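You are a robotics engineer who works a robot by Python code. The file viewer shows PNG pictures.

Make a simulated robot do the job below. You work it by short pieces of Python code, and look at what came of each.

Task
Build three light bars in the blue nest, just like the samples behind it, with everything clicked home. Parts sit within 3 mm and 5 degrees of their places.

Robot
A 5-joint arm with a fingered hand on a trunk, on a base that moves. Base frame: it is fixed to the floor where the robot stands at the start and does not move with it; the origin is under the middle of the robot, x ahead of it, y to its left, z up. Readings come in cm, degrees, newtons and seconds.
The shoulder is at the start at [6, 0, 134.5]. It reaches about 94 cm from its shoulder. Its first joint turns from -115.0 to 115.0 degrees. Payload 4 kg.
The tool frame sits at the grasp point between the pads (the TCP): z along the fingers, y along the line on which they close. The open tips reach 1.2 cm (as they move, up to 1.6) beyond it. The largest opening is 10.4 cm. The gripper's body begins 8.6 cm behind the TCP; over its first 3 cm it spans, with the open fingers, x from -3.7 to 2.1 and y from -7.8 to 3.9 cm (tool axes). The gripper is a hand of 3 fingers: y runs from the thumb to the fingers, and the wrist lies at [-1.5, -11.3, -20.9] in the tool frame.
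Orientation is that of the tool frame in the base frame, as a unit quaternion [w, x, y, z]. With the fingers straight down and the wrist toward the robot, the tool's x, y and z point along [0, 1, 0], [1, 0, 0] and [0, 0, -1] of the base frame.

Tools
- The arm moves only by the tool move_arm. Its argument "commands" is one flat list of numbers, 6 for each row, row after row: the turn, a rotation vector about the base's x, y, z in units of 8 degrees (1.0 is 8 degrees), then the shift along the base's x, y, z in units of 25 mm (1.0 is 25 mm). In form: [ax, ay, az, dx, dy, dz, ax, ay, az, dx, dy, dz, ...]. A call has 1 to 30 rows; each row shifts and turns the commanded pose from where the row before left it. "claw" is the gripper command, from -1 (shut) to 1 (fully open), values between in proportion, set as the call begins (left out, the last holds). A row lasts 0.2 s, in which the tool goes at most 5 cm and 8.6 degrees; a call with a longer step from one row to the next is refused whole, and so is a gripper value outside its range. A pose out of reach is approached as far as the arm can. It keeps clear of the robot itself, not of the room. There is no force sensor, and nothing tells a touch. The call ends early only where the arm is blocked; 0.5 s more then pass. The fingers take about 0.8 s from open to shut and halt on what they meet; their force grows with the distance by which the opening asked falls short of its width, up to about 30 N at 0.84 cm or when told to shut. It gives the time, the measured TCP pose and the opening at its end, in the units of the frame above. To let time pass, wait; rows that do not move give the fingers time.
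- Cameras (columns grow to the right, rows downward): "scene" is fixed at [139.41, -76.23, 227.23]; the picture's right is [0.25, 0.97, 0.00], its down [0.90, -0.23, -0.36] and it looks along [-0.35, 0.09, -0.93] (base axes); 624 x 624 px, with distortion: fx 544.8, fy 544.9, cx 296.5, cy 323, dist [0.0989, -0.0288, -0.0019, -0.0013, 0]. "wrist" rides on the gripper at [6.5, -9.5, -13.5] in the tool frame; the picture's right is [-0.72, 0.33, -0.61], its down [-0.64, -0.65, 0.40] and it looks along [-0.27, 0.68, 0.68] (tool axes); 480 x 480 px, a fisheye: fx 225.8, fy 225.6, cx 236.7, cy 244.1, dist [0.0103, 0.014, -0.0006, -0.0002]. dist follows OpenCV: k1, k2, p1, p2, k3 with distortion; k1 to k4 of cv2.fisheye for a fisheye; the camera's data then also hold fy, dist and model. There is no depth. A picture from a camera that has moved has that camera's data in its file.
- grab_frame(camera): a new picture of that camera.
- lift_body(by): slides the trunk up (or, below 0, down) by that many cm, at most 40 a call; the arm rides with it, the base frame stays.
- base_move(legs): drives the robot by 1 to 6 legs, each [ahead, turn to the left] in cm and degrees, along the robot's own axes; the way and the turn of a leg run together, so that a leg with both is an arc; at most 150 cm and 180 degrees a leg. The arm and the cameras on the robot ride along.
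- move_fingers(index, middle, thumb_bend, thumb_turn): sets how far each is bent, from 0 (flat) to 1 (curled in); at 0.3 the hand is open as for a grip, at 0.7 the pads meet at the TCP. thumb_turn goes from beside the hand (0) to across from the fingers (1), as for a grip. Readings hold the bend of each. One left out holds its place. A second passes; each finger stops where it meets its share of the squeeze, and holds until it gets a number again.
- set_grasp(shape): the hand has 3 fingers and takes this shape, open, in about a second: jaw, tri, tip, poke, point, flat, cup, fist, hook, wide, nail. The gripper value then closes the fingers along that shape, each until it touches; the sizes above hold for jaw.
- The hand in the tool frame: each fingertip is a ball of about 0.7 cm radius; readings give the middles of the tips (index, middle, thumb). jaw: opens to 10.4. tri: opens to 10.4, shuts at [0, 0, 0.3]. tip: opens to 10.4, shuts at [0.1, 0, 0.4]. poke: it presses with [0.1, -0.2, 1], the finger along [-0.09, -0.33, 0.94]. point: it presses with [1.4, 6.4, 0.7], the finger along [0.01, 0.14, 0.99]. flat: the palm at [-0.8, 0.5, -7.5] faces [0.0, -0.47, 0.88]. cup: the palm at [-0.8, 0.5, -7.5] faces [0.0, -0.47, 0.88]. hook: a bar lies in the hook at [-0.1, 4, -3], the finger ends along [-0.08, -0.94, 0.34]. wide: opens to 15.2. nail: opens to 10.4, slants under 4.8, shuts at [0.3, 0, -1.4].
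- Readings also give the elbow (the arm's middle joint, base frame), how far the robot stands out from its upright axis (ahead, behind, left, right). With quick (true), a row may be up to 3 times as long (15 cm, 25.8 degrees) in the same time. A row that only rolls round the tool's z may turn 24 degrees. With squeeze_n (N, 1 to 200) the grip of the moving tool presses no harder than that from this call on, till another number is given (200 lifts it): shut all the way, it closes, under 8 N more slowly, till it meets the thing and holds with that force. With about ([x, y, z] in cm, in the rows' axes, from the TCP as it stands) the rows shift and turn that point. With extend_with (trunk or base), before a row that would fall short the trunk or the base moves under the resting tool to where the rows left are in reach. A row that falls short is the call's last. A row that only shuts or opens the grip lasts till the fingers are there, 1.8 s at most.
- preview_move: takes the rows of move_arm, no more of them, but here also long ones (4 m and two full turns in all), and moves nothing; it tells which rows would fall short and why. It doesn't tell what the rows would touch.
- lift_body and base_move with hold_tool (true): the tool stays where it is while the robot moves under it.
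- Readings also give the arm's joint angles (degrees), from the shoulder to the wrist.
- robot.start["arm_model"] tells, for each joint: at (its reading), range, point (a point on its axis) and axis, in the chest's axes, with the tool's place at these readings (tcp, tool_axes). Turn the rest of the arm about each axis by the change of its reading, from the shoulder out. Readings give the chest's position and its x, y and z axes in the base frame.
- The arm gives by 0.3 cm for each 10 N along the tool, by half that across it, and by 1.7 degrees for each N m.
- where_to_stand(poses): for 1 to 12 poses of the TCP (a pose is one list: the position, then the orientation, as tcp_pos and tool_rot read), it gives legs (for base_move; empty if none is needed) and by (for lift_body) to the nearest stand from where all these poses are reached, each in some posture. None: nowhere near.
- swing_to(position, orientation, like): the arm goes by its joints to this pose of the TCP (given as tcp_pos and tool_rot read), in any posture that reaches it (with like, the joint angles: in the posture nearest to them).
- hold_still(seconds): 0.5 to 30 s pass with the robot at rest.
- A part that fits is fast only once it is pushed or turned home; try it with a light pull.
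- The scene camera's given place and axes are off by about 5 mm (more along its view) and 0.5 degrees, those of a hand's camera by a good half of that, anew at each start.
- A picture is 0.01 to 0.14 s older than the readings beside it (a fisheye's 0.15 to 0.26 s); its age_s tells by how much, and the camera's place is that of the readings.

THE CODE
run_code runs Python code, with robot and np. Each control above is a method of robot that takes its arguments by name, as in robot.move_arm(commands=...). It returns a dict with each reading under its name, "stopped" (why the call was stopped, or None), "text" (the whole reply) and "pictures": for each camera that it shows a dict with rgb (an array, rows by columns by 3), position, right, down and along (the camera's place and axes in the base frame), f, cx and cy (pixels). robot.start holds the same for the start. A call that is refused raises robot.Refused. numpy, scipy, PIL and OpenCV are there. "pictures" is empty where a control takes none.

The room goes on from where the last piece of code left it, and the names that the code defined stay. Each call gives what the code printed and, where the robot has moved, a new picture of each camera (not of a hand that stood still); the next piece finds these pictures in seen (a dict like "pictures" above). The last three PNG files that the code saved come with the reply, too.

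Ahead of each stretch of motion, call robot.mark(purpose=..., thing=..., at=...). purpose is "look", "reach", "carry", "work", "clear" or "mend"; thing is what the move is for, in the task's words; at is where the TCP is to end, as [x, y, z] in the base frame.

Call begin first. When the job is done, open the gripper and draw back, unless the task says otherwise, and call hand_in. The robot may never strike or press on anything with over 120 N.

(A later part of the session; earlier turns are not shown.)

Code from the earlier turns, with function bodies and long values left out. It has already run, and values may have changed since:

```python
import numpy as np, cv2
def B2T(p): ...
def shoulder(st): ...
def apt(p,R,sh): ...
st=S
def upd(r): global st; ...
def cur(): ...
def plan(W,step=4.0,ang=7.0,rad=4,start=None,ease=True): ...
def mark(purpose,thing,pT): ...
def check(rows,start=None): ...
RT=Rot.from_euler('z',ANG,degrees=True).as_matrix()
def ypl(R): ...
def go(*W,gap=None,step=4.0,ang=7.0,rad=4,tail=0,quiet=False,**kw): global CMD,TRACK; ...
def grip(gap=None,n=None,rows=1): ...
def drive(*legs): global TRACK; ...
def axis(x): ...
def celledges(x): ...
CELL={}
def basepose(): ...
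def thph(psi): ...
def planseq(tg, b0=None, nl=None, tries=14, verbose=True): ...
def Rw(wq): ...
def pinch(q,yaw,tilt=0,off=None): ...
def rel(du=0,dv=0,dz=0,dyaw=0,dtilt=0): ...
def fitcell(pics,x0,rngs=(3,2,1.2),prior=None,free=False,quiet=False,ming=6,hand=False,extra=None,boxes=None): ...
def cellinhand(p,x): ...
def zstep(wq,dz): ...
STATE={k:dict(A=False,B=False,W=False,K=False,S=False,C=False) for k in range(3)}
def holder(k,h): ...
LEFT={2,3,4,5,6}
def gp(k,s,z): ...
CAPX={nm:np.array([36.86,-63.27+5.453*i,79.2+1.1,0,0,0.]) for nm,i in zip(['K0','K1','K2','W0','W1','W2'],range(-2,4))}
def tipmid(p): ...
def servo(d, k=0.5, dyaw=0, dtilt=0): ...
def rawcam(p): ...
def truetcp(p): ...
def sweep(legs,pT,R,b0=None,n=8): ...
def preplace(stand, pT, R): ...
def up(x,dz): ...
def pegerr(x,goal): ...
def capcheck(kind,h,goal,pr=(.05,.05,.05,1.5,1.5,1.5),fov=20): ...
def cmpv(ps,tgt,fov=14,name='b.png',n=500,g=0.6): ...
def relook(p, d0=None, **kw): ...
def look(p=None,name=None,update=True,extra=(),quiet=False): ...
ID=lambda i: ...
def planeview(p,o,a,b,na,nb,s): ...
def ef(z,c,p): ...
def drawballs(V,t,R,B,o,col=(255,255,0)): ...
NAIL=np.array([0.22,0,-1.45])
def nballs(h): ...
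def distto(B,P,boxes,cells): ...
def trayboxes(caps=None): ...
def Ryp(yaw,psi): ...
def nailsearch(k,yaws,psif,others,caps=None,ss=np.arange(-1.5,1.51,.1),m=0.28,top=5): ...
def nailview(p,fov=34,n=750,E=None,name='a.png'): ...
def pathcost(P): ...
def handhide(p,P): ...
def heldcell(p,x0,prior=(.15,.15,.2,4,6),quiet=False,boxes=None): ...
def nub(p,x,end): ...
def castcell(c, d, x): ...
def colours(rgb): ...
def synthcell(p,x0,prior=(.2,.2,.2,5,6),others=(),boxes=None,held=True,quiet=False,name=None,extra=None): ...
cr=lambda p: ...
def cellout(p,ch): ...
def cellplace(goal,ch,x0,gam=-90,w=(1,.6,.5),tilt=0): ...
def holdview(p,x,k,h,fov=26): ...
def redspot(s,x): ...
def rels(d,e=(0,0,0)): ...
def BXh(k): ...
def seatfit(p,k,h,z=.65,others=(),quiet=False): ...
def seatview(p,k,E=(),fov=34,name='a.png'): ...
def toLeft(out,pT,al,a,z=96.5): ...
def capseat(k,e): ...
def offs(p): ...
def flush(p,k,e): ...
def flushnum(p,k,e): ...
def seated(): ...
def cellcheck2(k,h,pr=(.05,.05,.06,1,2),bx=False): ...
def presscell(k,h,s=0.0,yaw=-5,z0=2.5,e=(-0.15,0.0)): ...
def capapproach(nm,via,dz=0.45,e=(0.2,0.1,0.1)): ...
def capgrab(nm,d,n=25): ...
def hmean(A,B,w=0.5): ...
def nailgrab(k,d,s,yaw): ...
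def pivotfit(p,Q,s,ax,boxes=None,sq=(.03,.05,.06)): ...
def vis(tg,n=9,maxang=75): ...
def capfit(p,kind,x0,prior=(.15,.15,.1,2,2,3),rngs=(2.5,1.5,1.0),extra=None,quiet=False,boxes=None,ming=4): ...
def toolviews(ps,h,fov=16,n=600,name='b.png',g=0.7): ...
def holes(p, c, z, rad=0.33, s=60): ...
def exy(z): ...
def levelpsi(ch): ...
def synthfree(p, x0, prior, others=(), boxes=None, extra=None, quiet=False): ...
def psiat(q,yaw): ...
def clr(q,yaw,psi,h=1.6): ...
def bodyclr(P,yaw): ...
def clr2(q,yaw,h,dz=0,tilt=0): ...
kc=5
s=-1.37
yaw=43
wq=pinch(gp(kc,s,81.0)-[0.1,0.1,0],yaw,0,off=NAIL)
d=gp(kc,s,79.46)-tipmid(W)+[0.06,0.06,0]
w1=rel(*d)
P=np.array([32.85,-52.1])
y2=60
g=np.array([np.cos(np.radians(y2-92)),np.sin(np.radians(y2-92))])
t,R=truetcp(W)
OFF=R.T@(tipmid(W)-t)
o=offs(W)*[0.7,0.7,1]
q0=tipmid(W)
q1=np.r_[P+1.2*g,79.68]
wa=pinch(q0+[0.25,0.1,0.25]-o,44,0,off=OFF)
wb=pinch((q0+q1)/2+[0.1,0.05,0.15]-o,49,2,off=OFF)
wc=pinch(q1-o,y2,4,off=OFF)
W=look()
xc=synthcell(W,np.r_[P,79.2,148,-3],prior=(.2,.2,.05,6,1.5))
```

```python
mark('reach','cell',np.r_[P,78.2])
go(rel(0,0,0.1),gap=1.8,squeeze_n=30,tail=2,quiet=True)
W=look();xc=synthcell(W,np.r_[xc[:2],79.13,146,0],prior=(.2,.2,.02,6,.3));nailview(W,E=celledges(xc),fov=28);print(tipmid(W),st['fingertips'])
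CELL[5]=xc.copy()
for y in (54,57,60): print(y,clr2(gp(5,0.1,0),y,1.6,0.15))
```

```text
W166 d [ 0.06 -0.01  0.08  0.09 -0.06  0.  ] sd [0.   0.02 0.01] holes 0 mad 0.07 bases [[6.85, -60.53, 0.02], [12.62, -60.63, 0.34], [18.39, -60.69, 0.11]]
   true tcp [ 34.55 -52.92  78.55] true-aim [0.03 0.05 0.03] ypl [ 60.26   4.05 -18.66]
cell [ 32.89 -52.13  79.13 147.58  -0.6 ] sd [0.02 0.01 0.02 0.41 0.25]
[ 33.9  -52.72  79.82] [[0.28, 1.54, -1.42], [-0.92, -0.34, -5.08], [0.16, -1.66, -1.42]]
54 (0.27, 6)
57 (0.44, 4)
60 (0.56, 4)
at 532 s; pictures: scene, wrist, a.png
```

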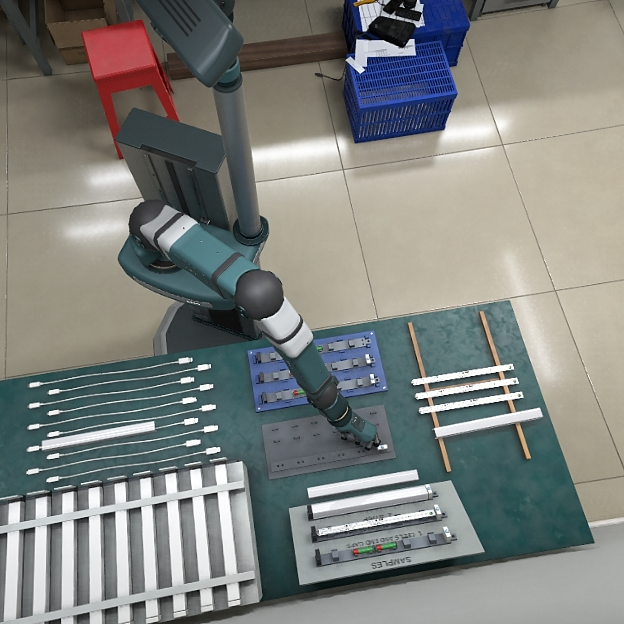

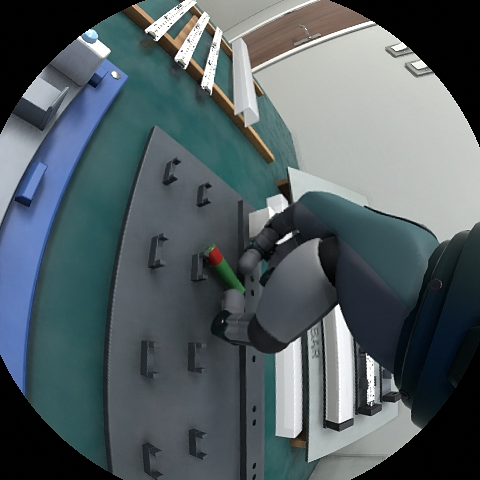

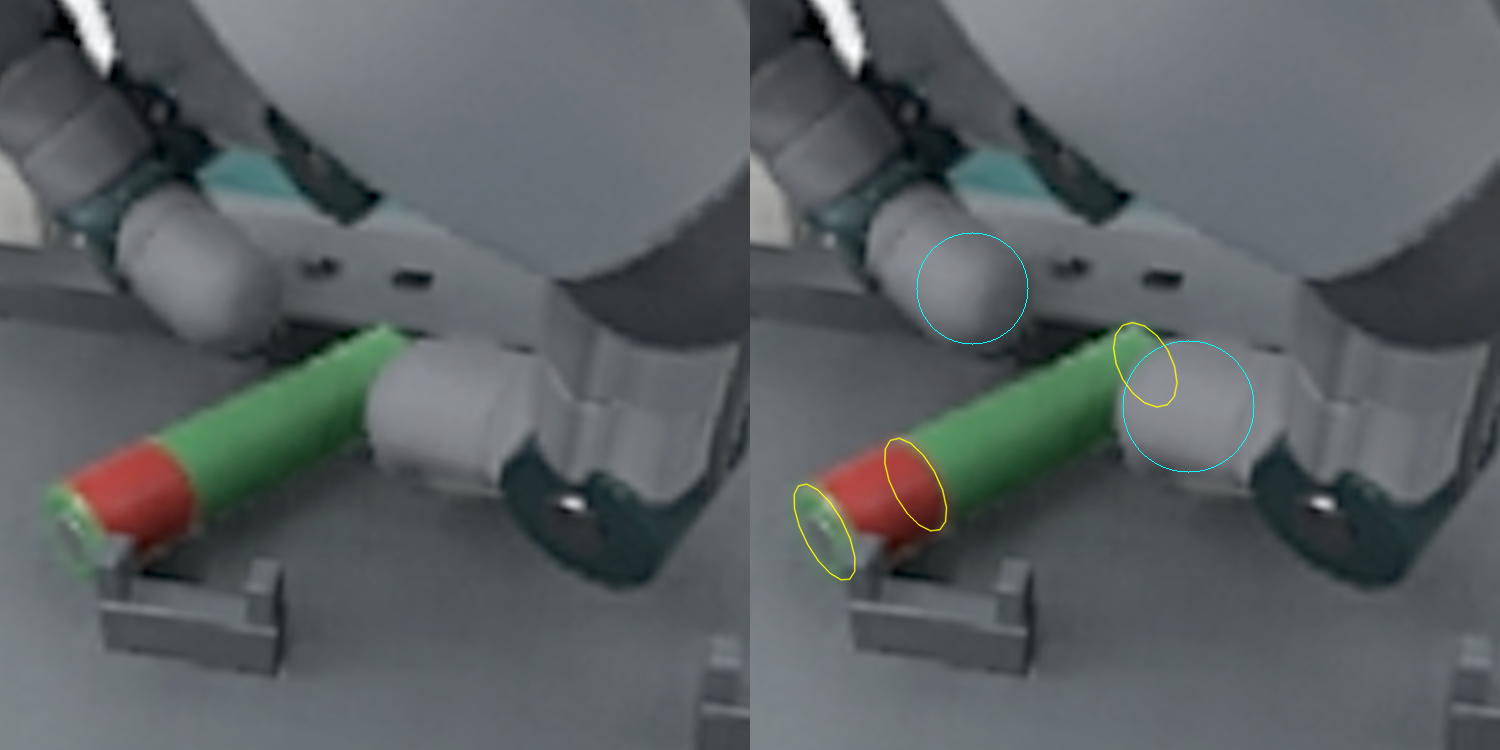

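```python
t,R=truetcp(W);OFF=R.T@(tipmid(W)-t);o=offs(W);yaw=59
q=gp(5,0.0,79.42)+0.08*np.array([np.cos(np.radians(yaw)),np.sin(np.radians(yaw)),0])
wa=pinch(q+[0.1,-0.06,0.35]-o,yaw,1,off=OFF);wb=pinch(q-o,yaw,0,off=OFF)
go(wa,wb,step=0.5,rad=0.2,tail=2)
W=look(quiet=True);tm=tipmid(W);print(tm,offs(W),'s',(tm-CELL[5][:3])@axis(CELL[5]))
go(rel(0,0,0.03),gap=0,squeeze_n=6,tail=3,quiet=True);grip(n=6)
W=look();xc=synthcell(W,CELL[kc],prior=(.2,.2,.02,6,.3));nailview(W,E=celledges(xc),fov=28);tm=tipmid(W);print(tm,st['fingertips'],'s',(tm-xc[:3])@axis(xc))
```

```text
t 533.5 tcp [ 33.39 -52.28  78.19] yaw,tilt,lean [ 59.22   0.06 -15.44] gap 1.86 rows 6 err [-0.05  0.08  0.11] rot [ 0.05 -0.02  0.22]
[ 32.92 -52.11  79.46] [0.04 0.01 0.08] s -0.021126374335862997
t 535.6 tcp [ 33.37 -52.31  78.22] [ 59.22   0.06 -15.44] gap 0.63 bend [0.75, 0.98, 0.5, 1.0] tips [[0.46, 0.93, -1.49], [-0.91, -0.32, -5.43], [0.34, -1.21, -1.51]]
W168 d [ 0.13 -0.03  0.09  0.08 -0.09  0.04] sd [0.01 0.03 0.02] holes 0 mad 0.08 bases [[6.85, -60.53, 0.02], [12.62, -60.63, 0.34], [18.42, -60.69, 0.05]]
   true tcp [ 33.46 -52.34  78.18] true-aim [0.04 0.02 0.08] ypl [ 59.3    0.03 -15.55]
cell [ 32.86 -52.11  79.15 147.67  -1.08] sd [0.02 0.01 0.02 0.41 0.26]
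[ 32.71 -52.06  79.52] [[0.46, 0.93, -1.49], [-0.91, -0.32, -5.43], [0.34, -1.21, -1.51]] s 0.14942497526505472
at 536 s; pictures: scene, wrist, a.png
```

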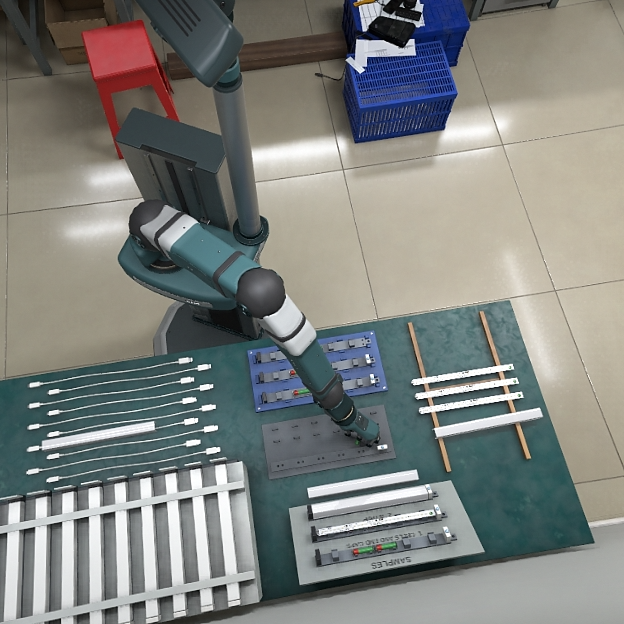

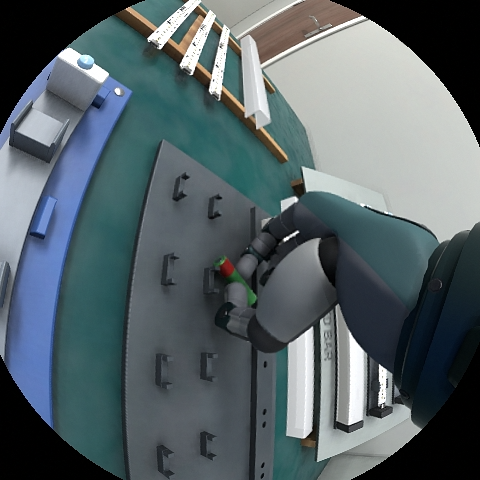

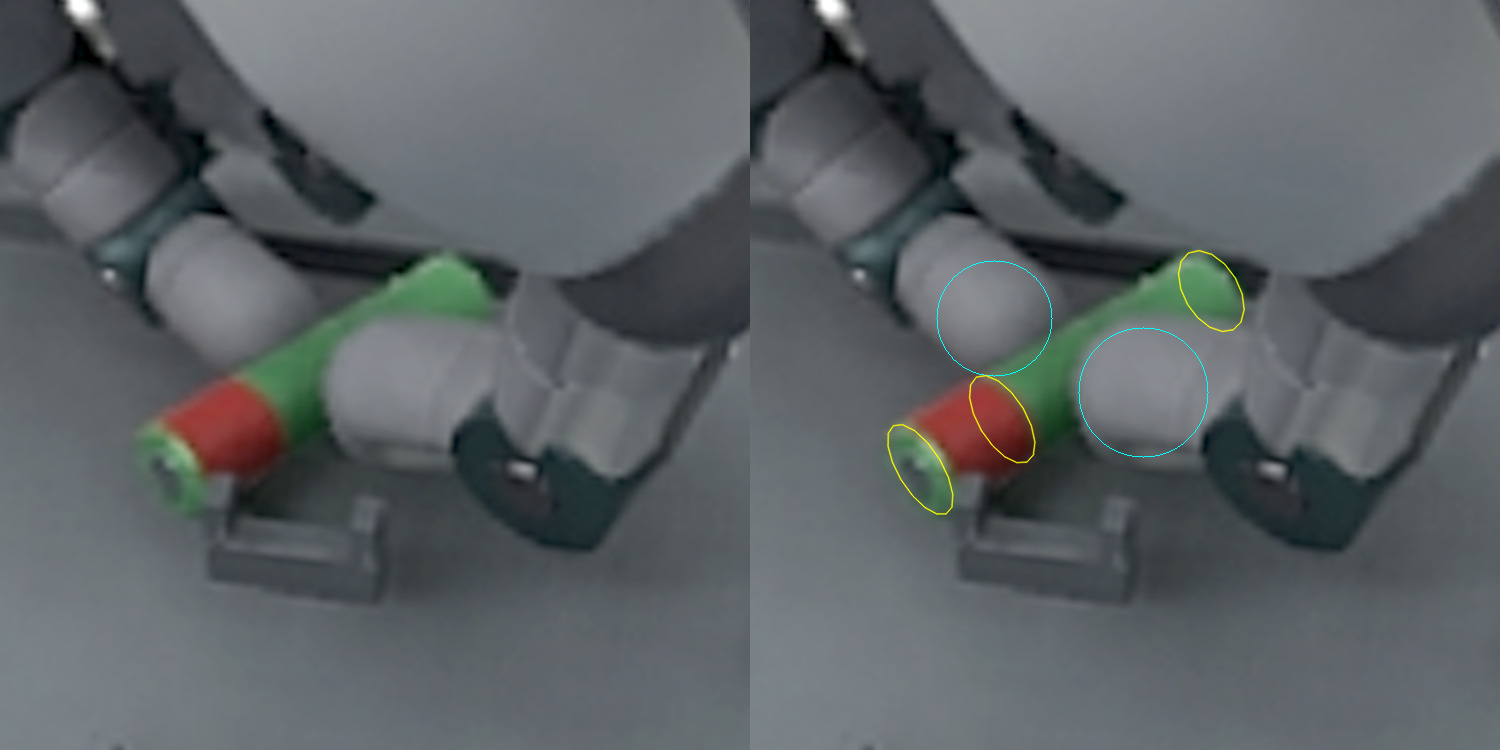

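```python
CH=cellinhand(W,xc);Wg=W;LEFT.discard(5)
mark('carry','cell',holder(0,'B')+[0,0,0.3])
a=apt(*cur(),shoulder(st));w1=rel(0,0,3)
go(w1,step=0.8,quiet=True)
p0=B2T(cur()[0]);go(zstep(w1,3),[p0[0]-4,p0[1]-4,93,a[1],a[2]],step=3,rad=3,tail=1)
W=look(update=False);x1=cellout(W,CH);xx=synthcell(W,x1,prior=(.1,.1,.1,1,6));print(x1,CH,cellinhand(W,xx));nailview(W,E=celledges(x1),fov=28)
yp,pp=levelpsi(cellinhand(W,xx));print(yp,pp)
out=planseq([(holder(0,'B')+[0,0,0.6],yp,pp),(CAPX['W2'][:3]+[0,0,.7],0,27)],nl=[2,1])
S_=sweep(out[0][0],B2T(cur()[0]),RT.T@cur()[1]);print(S_[:,2:].min(0),S_[:,0].max())
```

```text
t 538.8 tcp [ 29.58 -56.28  92.93] yaw,tilt,lean [ 58.58  -0.08 -15.52] gap 0.57 rows 7 err [ 0.06 -0.03 -0.07] rot [-0.07  0.07 -0.03]
W169 d [-0.07  0.06  0.2   0.11  0.01  0.06] sd [0.02 0.03 0.02] holes 0 mad 0.12 bases [[6.85, -60.53, 0.02], [12.65, -60.64, 0.28], [18.47, -60.64, 0.01]]
   true tcp [ 29.61 -56.25  93.17] true-aim [0.09 0.01 0.17] ypl [ 58.63   0.07 -15.5 ]
cell [ 29.04 -56.07  94.1  146.54  -5.52] sd [0.04 0.02 0.04 0.62 0.75]
[ 29.02 -56.01  94.14 147.    -1.03] (array([ 0.35, -0.1 , -1.1 ]), array([ 0.97,  0.03, -0.25])) (array([ 0.31, -0.15, -1.05]), array([ 0.98,  0.04, -0.17]))
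182.06693980127815 192.94387922625384
cost 100.1
  legs [[-11.3, -40.3], [-30.6, -26.5]] stand [-31.5  -51.22 -96.87] al -11 off -0.00 s 51.4 q 86 pen 0.00
  legs [[-45.1, 10.7]] stand [-30.29  -6.17 -86.18] al -27 off 0.11 s 62.1 q 59 pen 0.04
[-1.5  10.37  8.65] 33.99735359624403
at 539 s; pictures: scene, wrist, a.png
```

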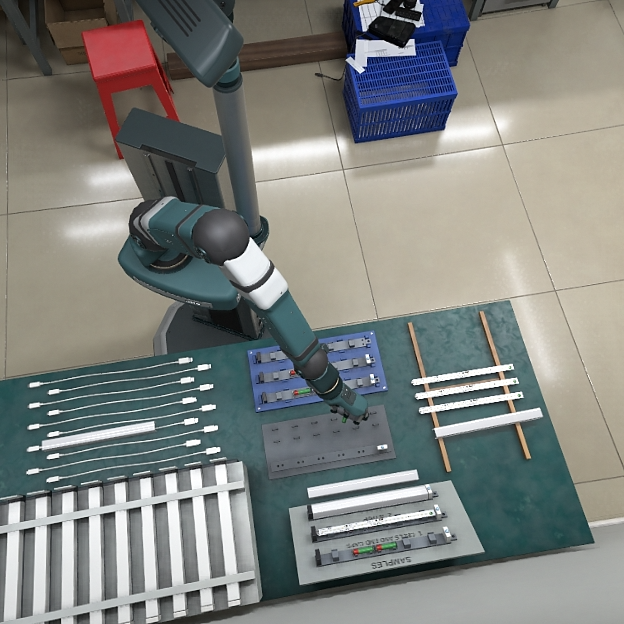

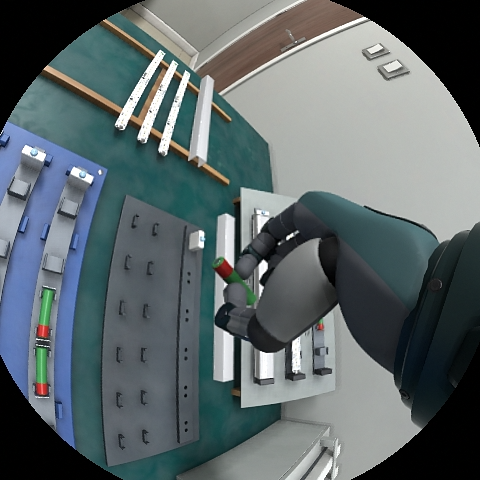

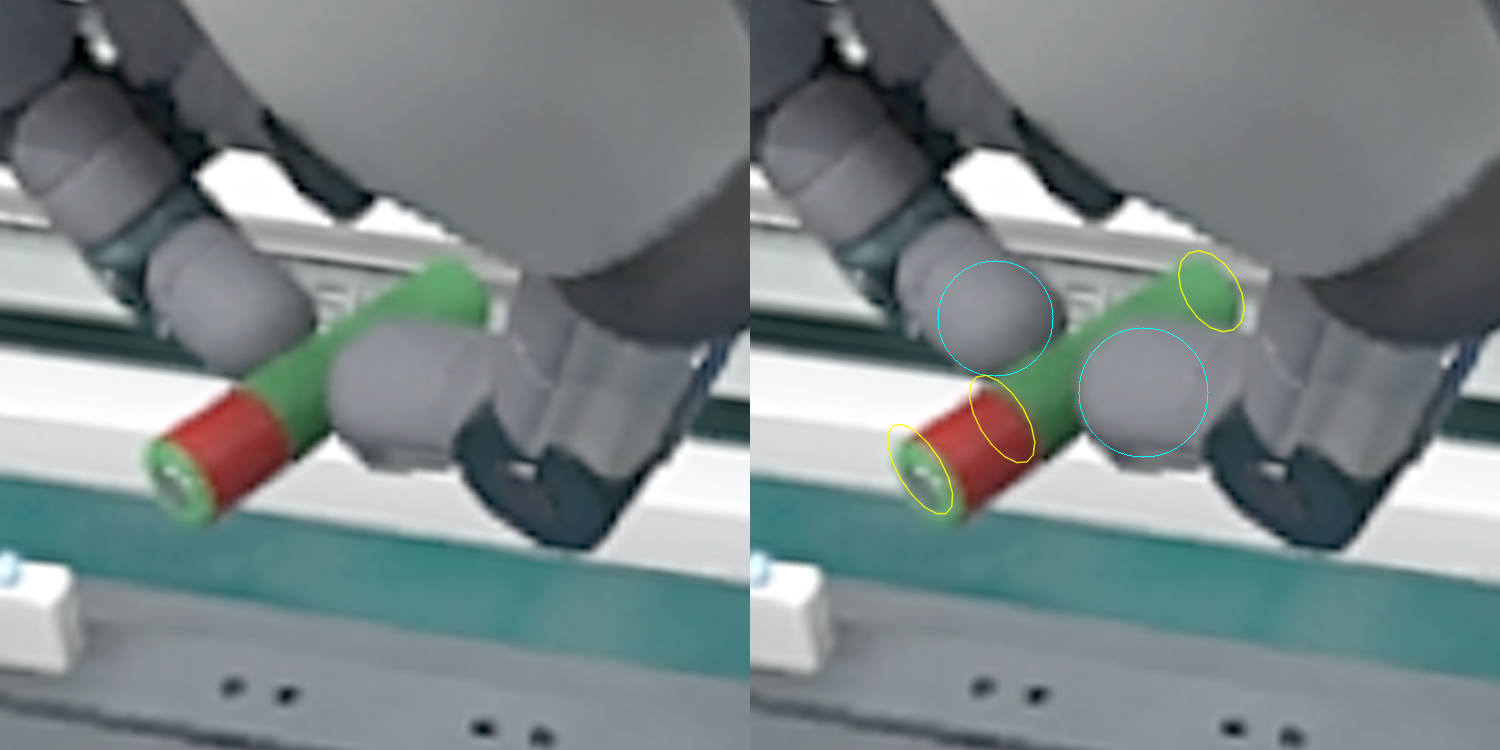

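```python
CH=cellinhand(W,xx)
yp,pp=182,192
pT=holder(0,'B')+[0,0,0.6]
out=planseq([(pT,yp,pp),(CAPX['W2'][:3]+[0,0,.7],0,27)],nl=[2,1])
th,ph=thph(pp);af=[0,th,ph]
q,S_=toLeft(out,pT,yp-pp,af,z=90)
p0=B2T(cur()[0])
WP=[[(p0[0]+q[0])/2+2,(p0[1]+q[1])/2+2,94,0,-65],list(q)+[th,ph]]
rows,end=plan(WP,4,8.2,3);Q_=check(rows);print(len(rows));print(np.round(Q_[::4]),np.round(Q_[-1]))
print(np.round(S_,1))
```

```text
cost 100.1
  legs [[-11.2, -40.1], [-30.2, -26.6]] stand [-31.47 -51.77 -96.76] al -10 off -0.00 s 51.2 q 87 pen 0.00
  legs [[-45.7, 10.6]] stand [-30.29  -6.17 -86.2 ] al -27 off 0.11 s 62.1 q 59 pen 0.05
[  6.44 -60.05  90.  ] max u 12.2 [ 9.38 21.76  5.71]
25
[[-69.  40. 108.  -6. -21.]
 [-69.  40. 104.  12.   8.]
 [-70.  40. 100.  28.  38.]
 [-72.  41.  98.  42.  68.]
 [-75.  42. 100.  52. 101.]
 [-80.  44.  99.  63. 135.]
 [-87.  49.  96.  73. 165.]] [-87.  49.  96.  73. 165.]
[[  6.4 -60.   30.9  27.6   5.7]
 [  7.7 -61.8  27.9  26.1   5.7]
 [  8.9 -63.6  24.7  24.8   5.7]
 [  9.9 -65.6  21.6  23.7   5.7]
 [ 10.7 -67.6  18.6  22.8   5.7]
 [ 11.3 -69.7  15.7  22.2   5.7]
 [ 11.8 -71.9  13.1  21.9   5.7]
 [ 12.1 -74.1  10.9  21.8   5.7]
 [ 12.2 -76.3   9.4  21.9   5.7]
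 [ 11.2 -75.   10.3  22.8   5.7]
 [ 10.3 -73.7  11.3  23.7   5.7]
 [  9.6 -72.4  12.3  24.7   5.7]
 [  8.8 -71.   13.3  25.5   5.7]
 [  8.2 -69.5  14.4  26.4   5.7]
 [  7.7 -68.1  15.4  27.2   5.7]
 [  7.2 -66.6  16.5  28.    5.7]
 [  6.8 -65.1  17.6  28.7   5.7]]
at 539 s; pictures: none, as the robot has not moved
```

```python
WP=[[(p0[0]+q[0])/2+2,(p0[1]+q[1])/2+2,94,0,-65],[q[0],q[1],88.5,th,ph]]
go(*WP,rad=3,ang=8.2)
drive(*out[0][0]);print(basepose(),B2T(cur()[0]),ypl(cur()[1]),st['finger_gap'])
W=look(update=False);x1=cellout(W,CH);xx=synthcell(W,x1,prior=(.1,.1,.1,1,6),others=seated());print(x1,CH,cellinhand(W,xx));nailview(W,E=celledges(x1),fov=28)
```

```text
t 544.3 tcp [  6.39 -60.22  88.51] yaw,tilt,lean [-111.26    0.31   -9.36] gap 0.57 rows 25 err [-0.05 -0.17  0.01] rot [-0.24  0.24  0.18]
t 548.7 tcpT [  6.32 -64.27  88.49] al,th,ph,off [  -9.82  -38.06 -164.91    0.02] gap 0.56 shT [-32.68 -56.99 118.57] head -96.33 q [-86.6, 50.8, 0.0, 96.1, 0.0, 71.1, 164.9]
[-31.98 -51.05 -96.33] [  6.32 -64.27  88.49] [-177.83    0.08   -9.25] 0.56
W170 d [-0.    0.02  0.21 -0.04  0.08  0.19] sd [0.02 0.01 0.01] holes 0 mad 0.10 bases [[6.81, -60.6, 0.03], [12.62, -60.66, 0.28], [18.45, -60.65, 0.04]]
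   true tcp [  6.43 -64.27  88.57] true-aim [0.08 0.   0.16] ypl [-177.64    0.1    -9.17]
cell [  6.63 -64.75  89.58 -91.14  -1.95] sd [0.04 0.03 0.04 0.64 0.78]
[  6.6  -64.74  89.55 -89.71   0.81] (array([ 0.31, -0.15, -1.05]), array([ 0.98,  0.04, -0.17])) (array([ 0.32, -0.18, -1.08]), array([ 0.99,  0.06, -0.13]))
at 549 s; pictures: scene, wrist, a.png
```

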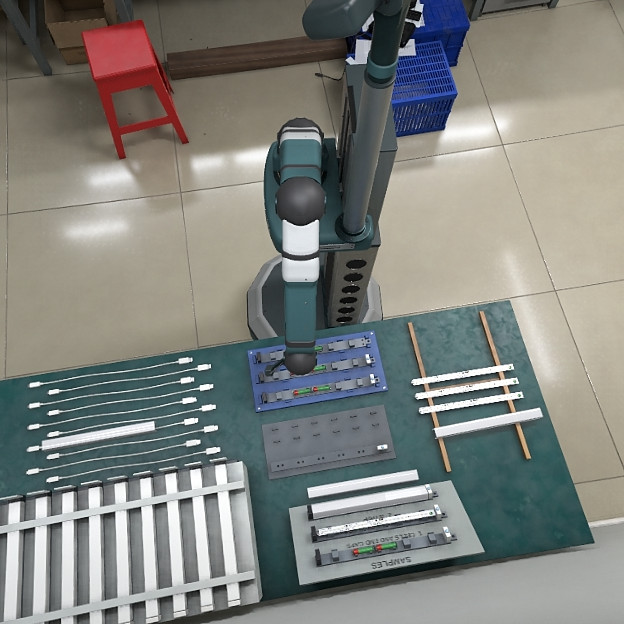

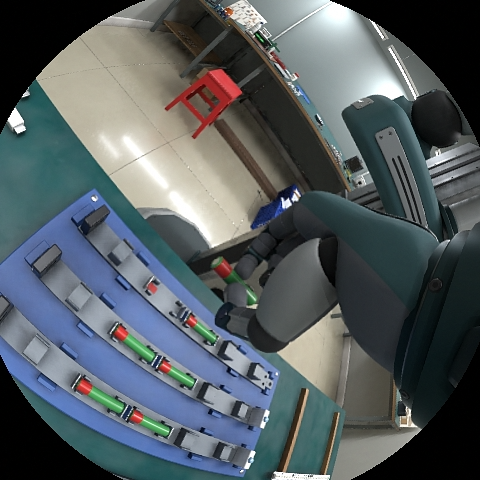

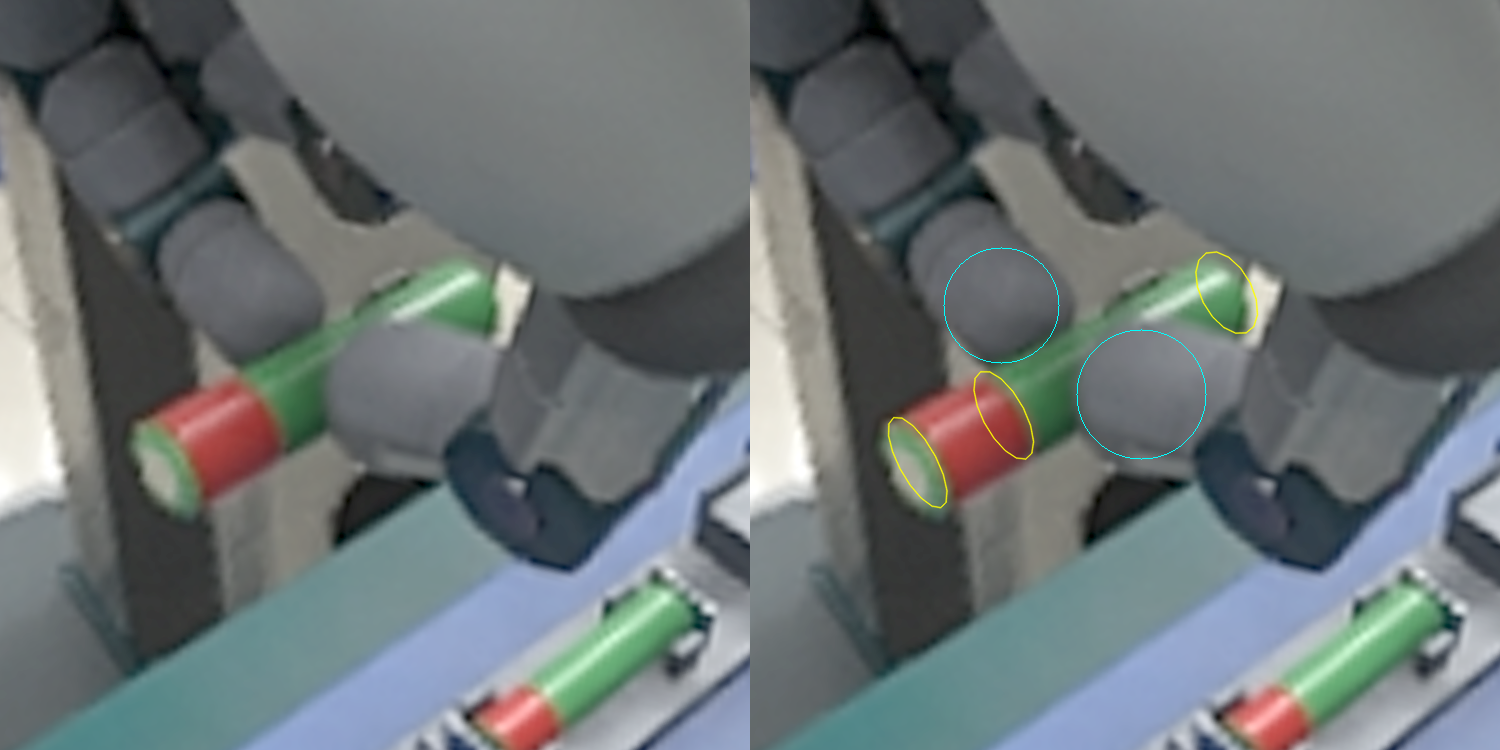

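```python
c2=cellinhand(W,xx);CH=((CH[0]+c2[0])/2,(CH[1]+c2[1])/np.linalg.norm(CH[1]+c2[1]));hh='B';c=holder(0,hh)
wq=cellplace(c+[-0.05,0.08,1.85],CH,[th,ph],w=(1,.3,.5));print(np.round(wq,2),ypl(RT@Rw(wq)))
go(zstep(wq,2.5),wq,step=2.5,rad=1.5,tail=2)
W,xc=cellcheck2(0,hh)
```

```text
yaw, pitch, tilt off [-0.11 -1.37 -0.1 ]
[   6.62  -64.58   80.29  -38.03 -163.71] [-177.34   -0.1    -9.95]
t 550.3 tcp [  6.64 -64.77  80.2 ] yaw,tilt,lean [-177.45   -0.18   -9.99] gap 0.56 rows 7 err [ 0.03 -0.19 -0.09] rot [ 0.04 -0.08 -0.11]
W171 d [-0.06 -0.27  0.07 -0.03  0.13  0.08] sd [0.01 0.01 0.01] holes 0 mad 0.11 bases [[6.84, -60.59, 0.03], [12.64, -60.67, 0.25], [18.43, -60.67, 0.03]]
   true tcp [  6.73 -64.82  80.31] true-aim [ 0.12 -0.24  0.02] ypl [-177.45   -0.15   -9.92]
cell [  6.9  -65.22  81.19 -93.19  -2.88] sd [0.03 0.02 0.03 0.64 0.74]
cell - holder [ 0.06 -0.04  1.76] yaw,pitch [-93.19  -2.88] gap 0.56
by the hand alone [ 0.07 -0.13  1.87] [-90.22  -1.34]
at 550 s; pictures: scene, wrist, a.png
```

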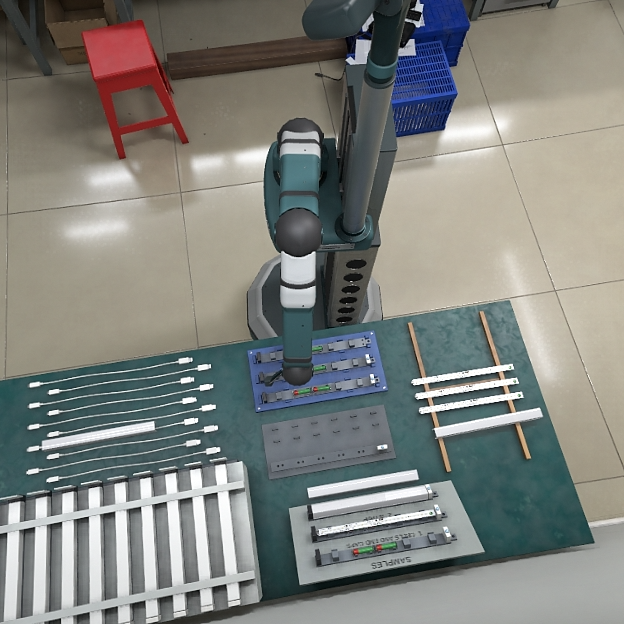

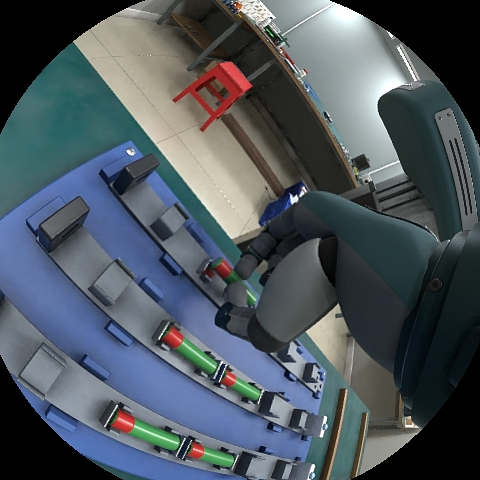

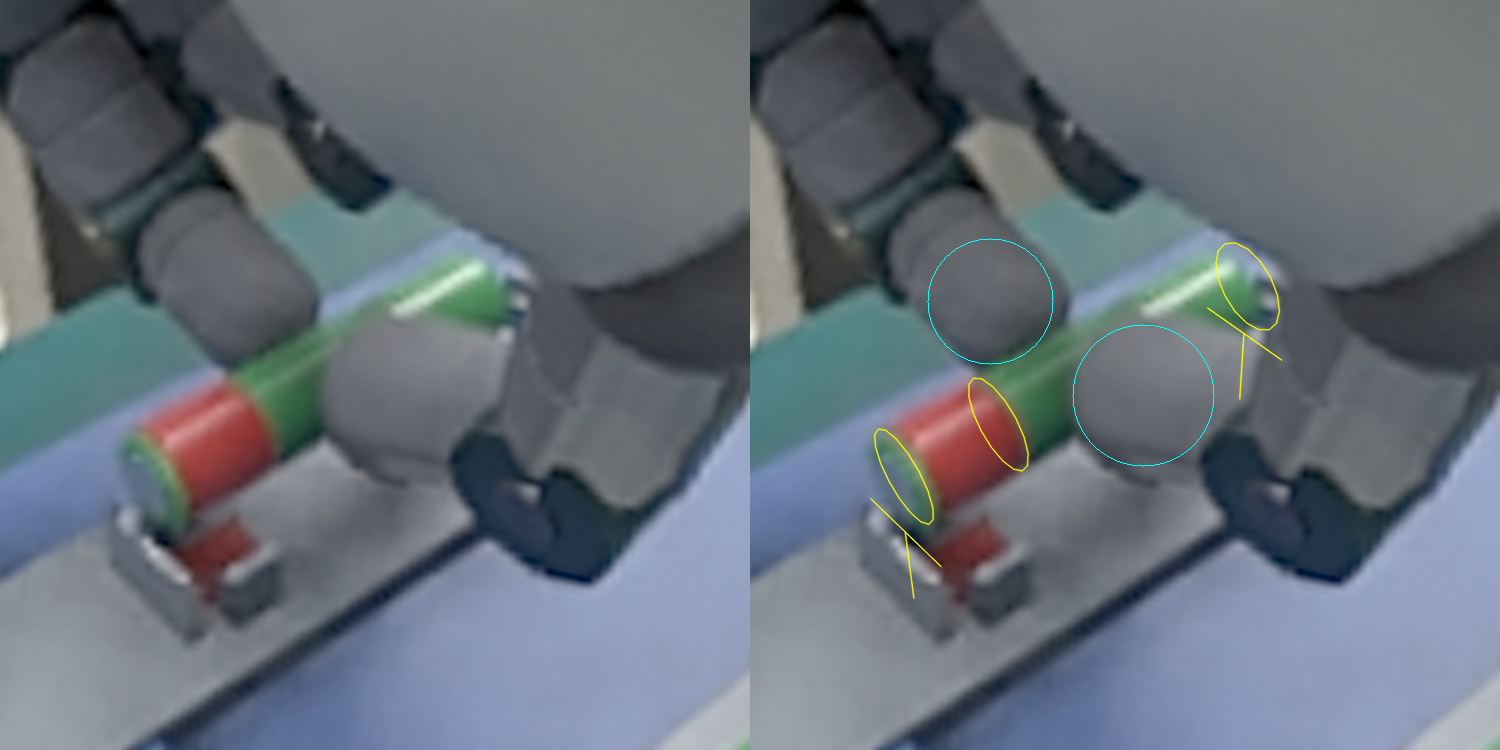

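```python
w1=servo([-0.06,0.12,-0.85],k=0.7);go(zstep(w1,0.65),w1,step=0.3,rad=0.15,tail=2)
W,xc=cellcheck2(0,hh,bx=True)
```

```text
t 551.6 tcp [  6.58 -64.64  79.62] yaw,tilt,lean [-177.37   -0.27   -9.74] gap 0.57 rows 6 err [ 0.02 -0.12  0.21] rot [-0.15 -0.18 -0.04]
W172 d [-0.01 -0.22  0.03  0.01  0.15 -0.04] sd [0.01 0.01 0.01] holes 0 mad 0.11 bases [[6.84, -60.64, 0.03], [12.64, -60.69, 0.25], [18.43, -60.68, 0.04]]
   true tcp [  6.68 -64.71  79.53] true-aim [ 0.12 -0.19  0.12] ypl [-177.38   -0.21   -9.81]
cell [  6.87 -65.12  80.47 -93.08  -1.13] sd [0.03 0.02 0.03 0.62 0.71]
cell - holder [0.02 0.1  1.04] yaw,pitch [-93.08  -1.13] gap 0.57
by the hand alone [0.02 0.03 1.1 ] [-90.15  -1.22]
at 552 s; pictures: scene, wrist, a.png
```

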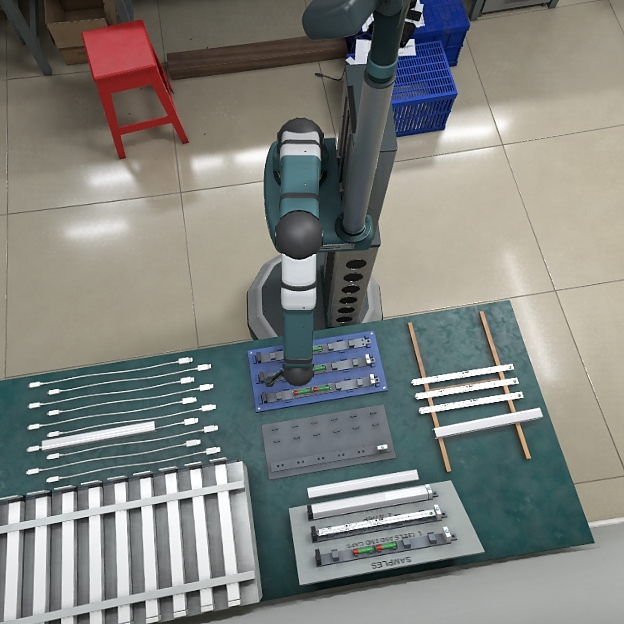

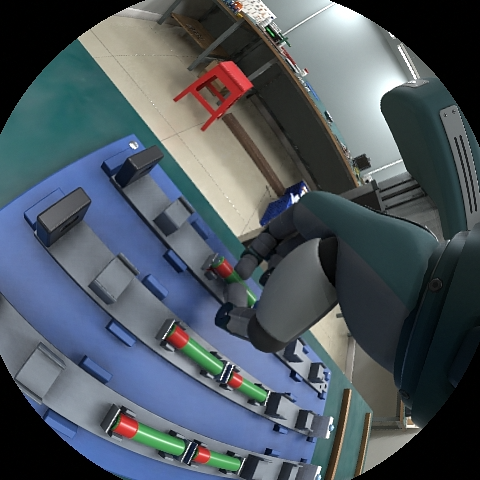

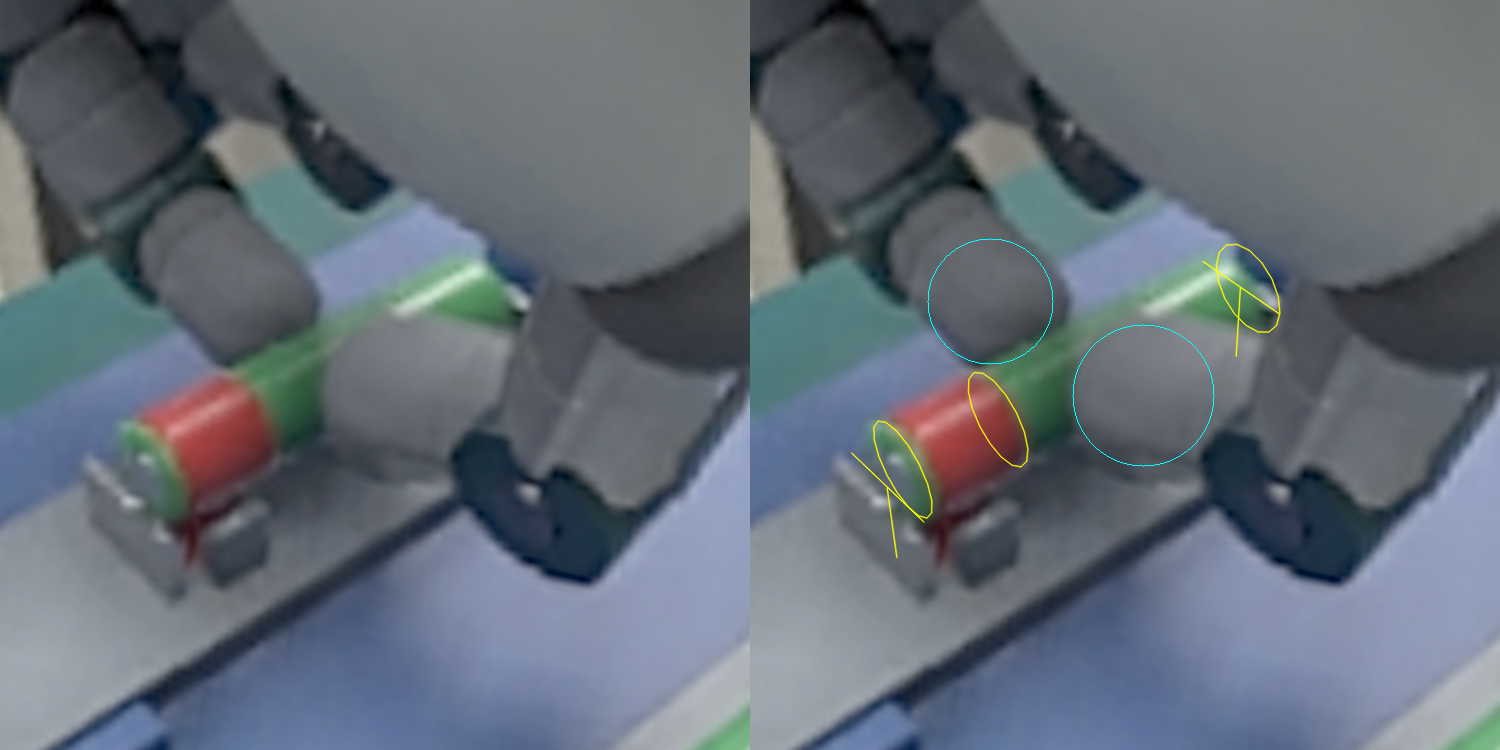

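```python
go(rel(0,0,-0.2),step=0.2,tail=1,quiet=True)
mark('clear','cell',B2T(cur()[0])+[0,0,4.3])
go(rel(0,0,0.05),gap=1.6,squeeze_n=30,tail=1,quiet=True)
go(rel(0,0,4.3),step=1.5)
upd(robot.set_grasp(shape='tip'))
STATE[0]['B']=True
W=look();c=holder(0,'B');x=seatfit(W,0,'B',z=0.9);seatview(W,0,E=[x])
```

```text
t 566.9 tcp [  6.57 -64.46  83.59] yaw,tilt,lean [-177.45   -0.19   -9.67] gap 1.63 rows 4 err [0.   0.06 0.03] rot [-0.23 -0.1  -0.11]
W173 d [-0.04 -0.21  0.08 -0.07  0.12  0.03] sd [0.01 0.01 0.01] holes 0 mad 0.10 bases [[6.8, -60.64, -0.01], [12.63, -60.68, 0.24], [18.44, -60.67, 0.01]]
   true tcp [  6.66 -64.61  83.56] true-aim [ 0.1  -0.09  0.  ] ypl [-177.31   -0.21   -9.74]
0 B off [-0.02 -0.02  1.02] yaw -88.8  red end 0.91 green end 1.13
at 579 s; pictures: scene, wrist, a.png
```

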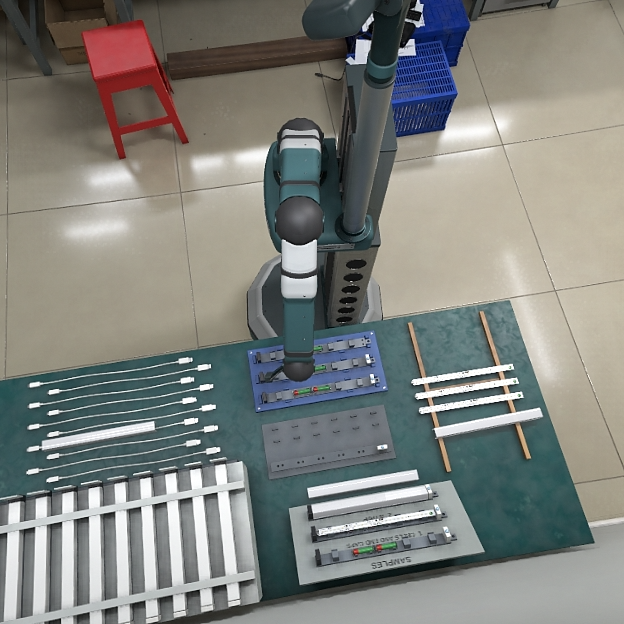

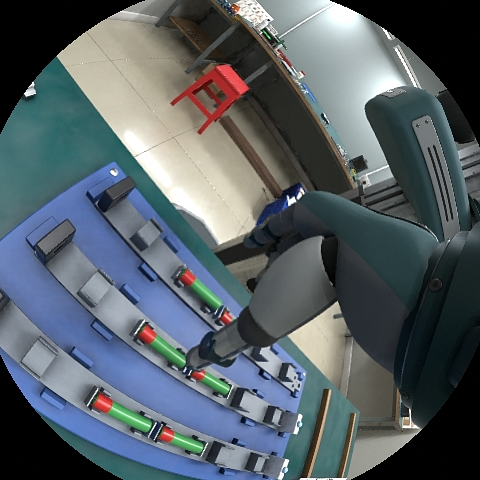

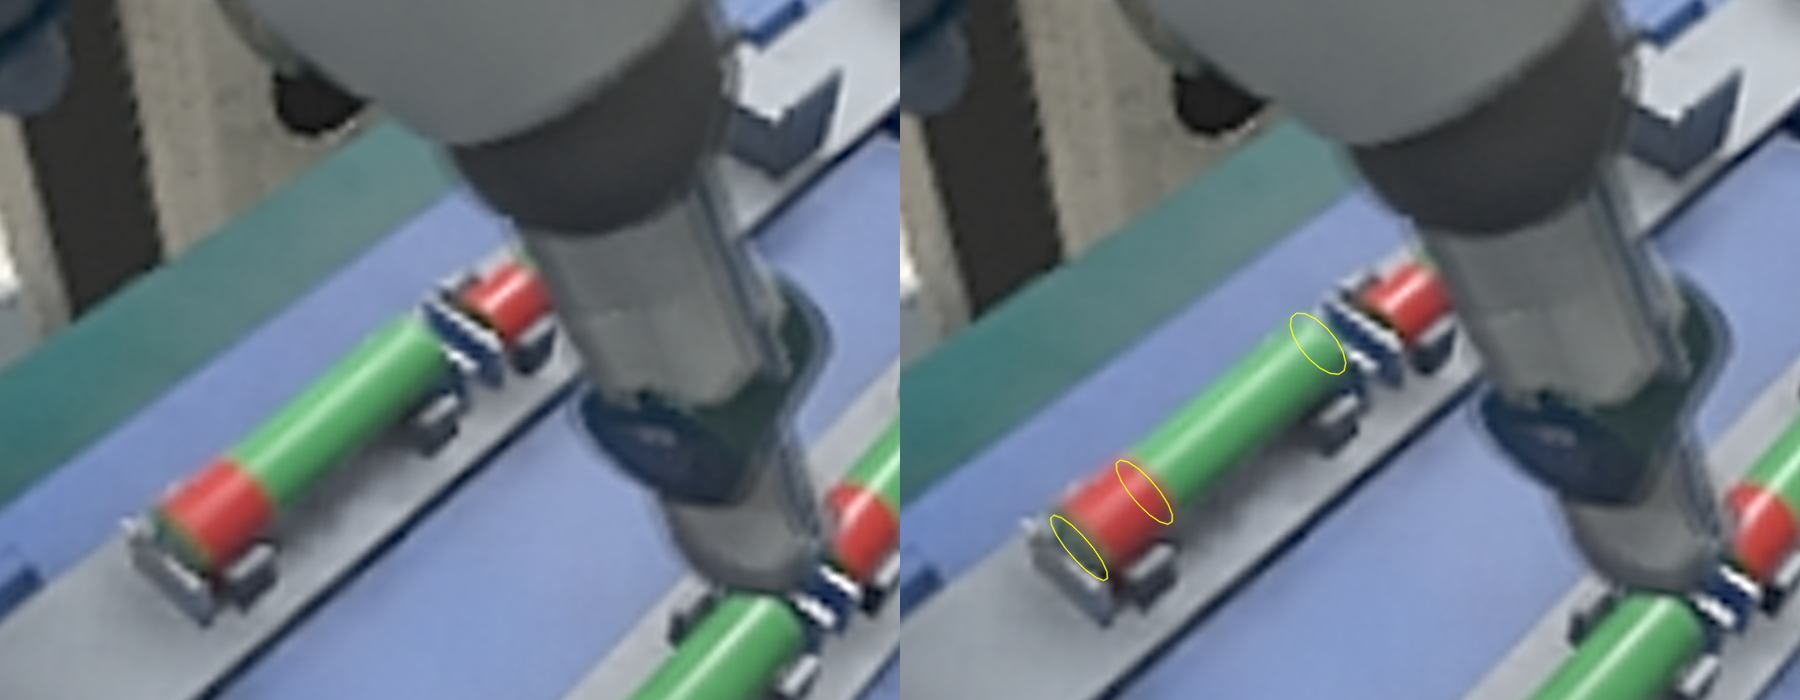

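```python
W=presscell(0,'B',s=0.05,yaw=181,e=(-0.07,0.1))
tz=tipmid(W)[2]-holder(0,'B')[2]
if tz<1.55:
    mark('clear','cell',B2T(cur()[0])+[0,0,6.5])
    go(rel(0,0,7.4),step=2.5,tail=1)
    W=look()
x=seatfit(W,0,'B',z=0.6);x2=seatfit(W,0,'A',z=0.6);seatview(W,0,E=[x,x2])
for psi in (27,):
    out=planseq([(CAPX['W2'][:3]+[0,0,.7],0,psi),(capseat(0,'W')[:3]+[0,0,.7],88,psi)],nl=[1,2])
```

```text
(aim differs from tracked by [-0.26  0.03 -0.05] )
t 594.1 tcp [  6.72 -65.04  80.66] yaw,tilt,lean [-178.82   -0.09   -9.17] gap 0.0 rows 6 err [ 0.09 -0.01  0.47] rot [ 0.13 -0.08  0.19]
tips [0.23 0.18 1.54] give [-0.07 -0.12  0.45]
  (aim differs from tracked by [ 0.24 -0.02  0.05] )
t 595.8 tcp [  6.95 -65.15  87.86] yaw,tilt,lean [-179.29    0.1    -8.84] gap 0.0 rows 5 err [ 0.08 -0.09  0.22] rot [-0.22  0.1  -0.28]
W175 d [ 0.04 -0.26  0.17  0.07 -0.    0.04] sd [0.02 0.01 0.01] holes 0 mad 0.08 bases [[6.81, -60.64, 0.05], [12.63, -60.67, 0.22], [18.46, -60.66, 0.03]]
   true tcp [  7.1  -65.22  87.94] true-aim [ 0.23 -0.17  0.3 ] ypl [-179.24    0.09   -8.71]
0 B off [0.02 0.04 0.64] yaw -91.6  red end 0.44 green end 0.84
0 A off [0.   0.01 0.63] yaw -90.6  red end 0.48 green end 0.78
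cost 142.1
  legs [[-45.0, 8.0]] stand [-30.17  -6.21 -88.31] al -27 off 0.20 s 62.2 q 61 pen 0.12
  legs [[59.1, -5.7], [21.3, 66.7]] stand [-21.49 -82.77 -27.28] al 61 off -0.00 s 32.9 q 88 pen 0.04
at 597 s; pictures: scene, wrist, a.png
```

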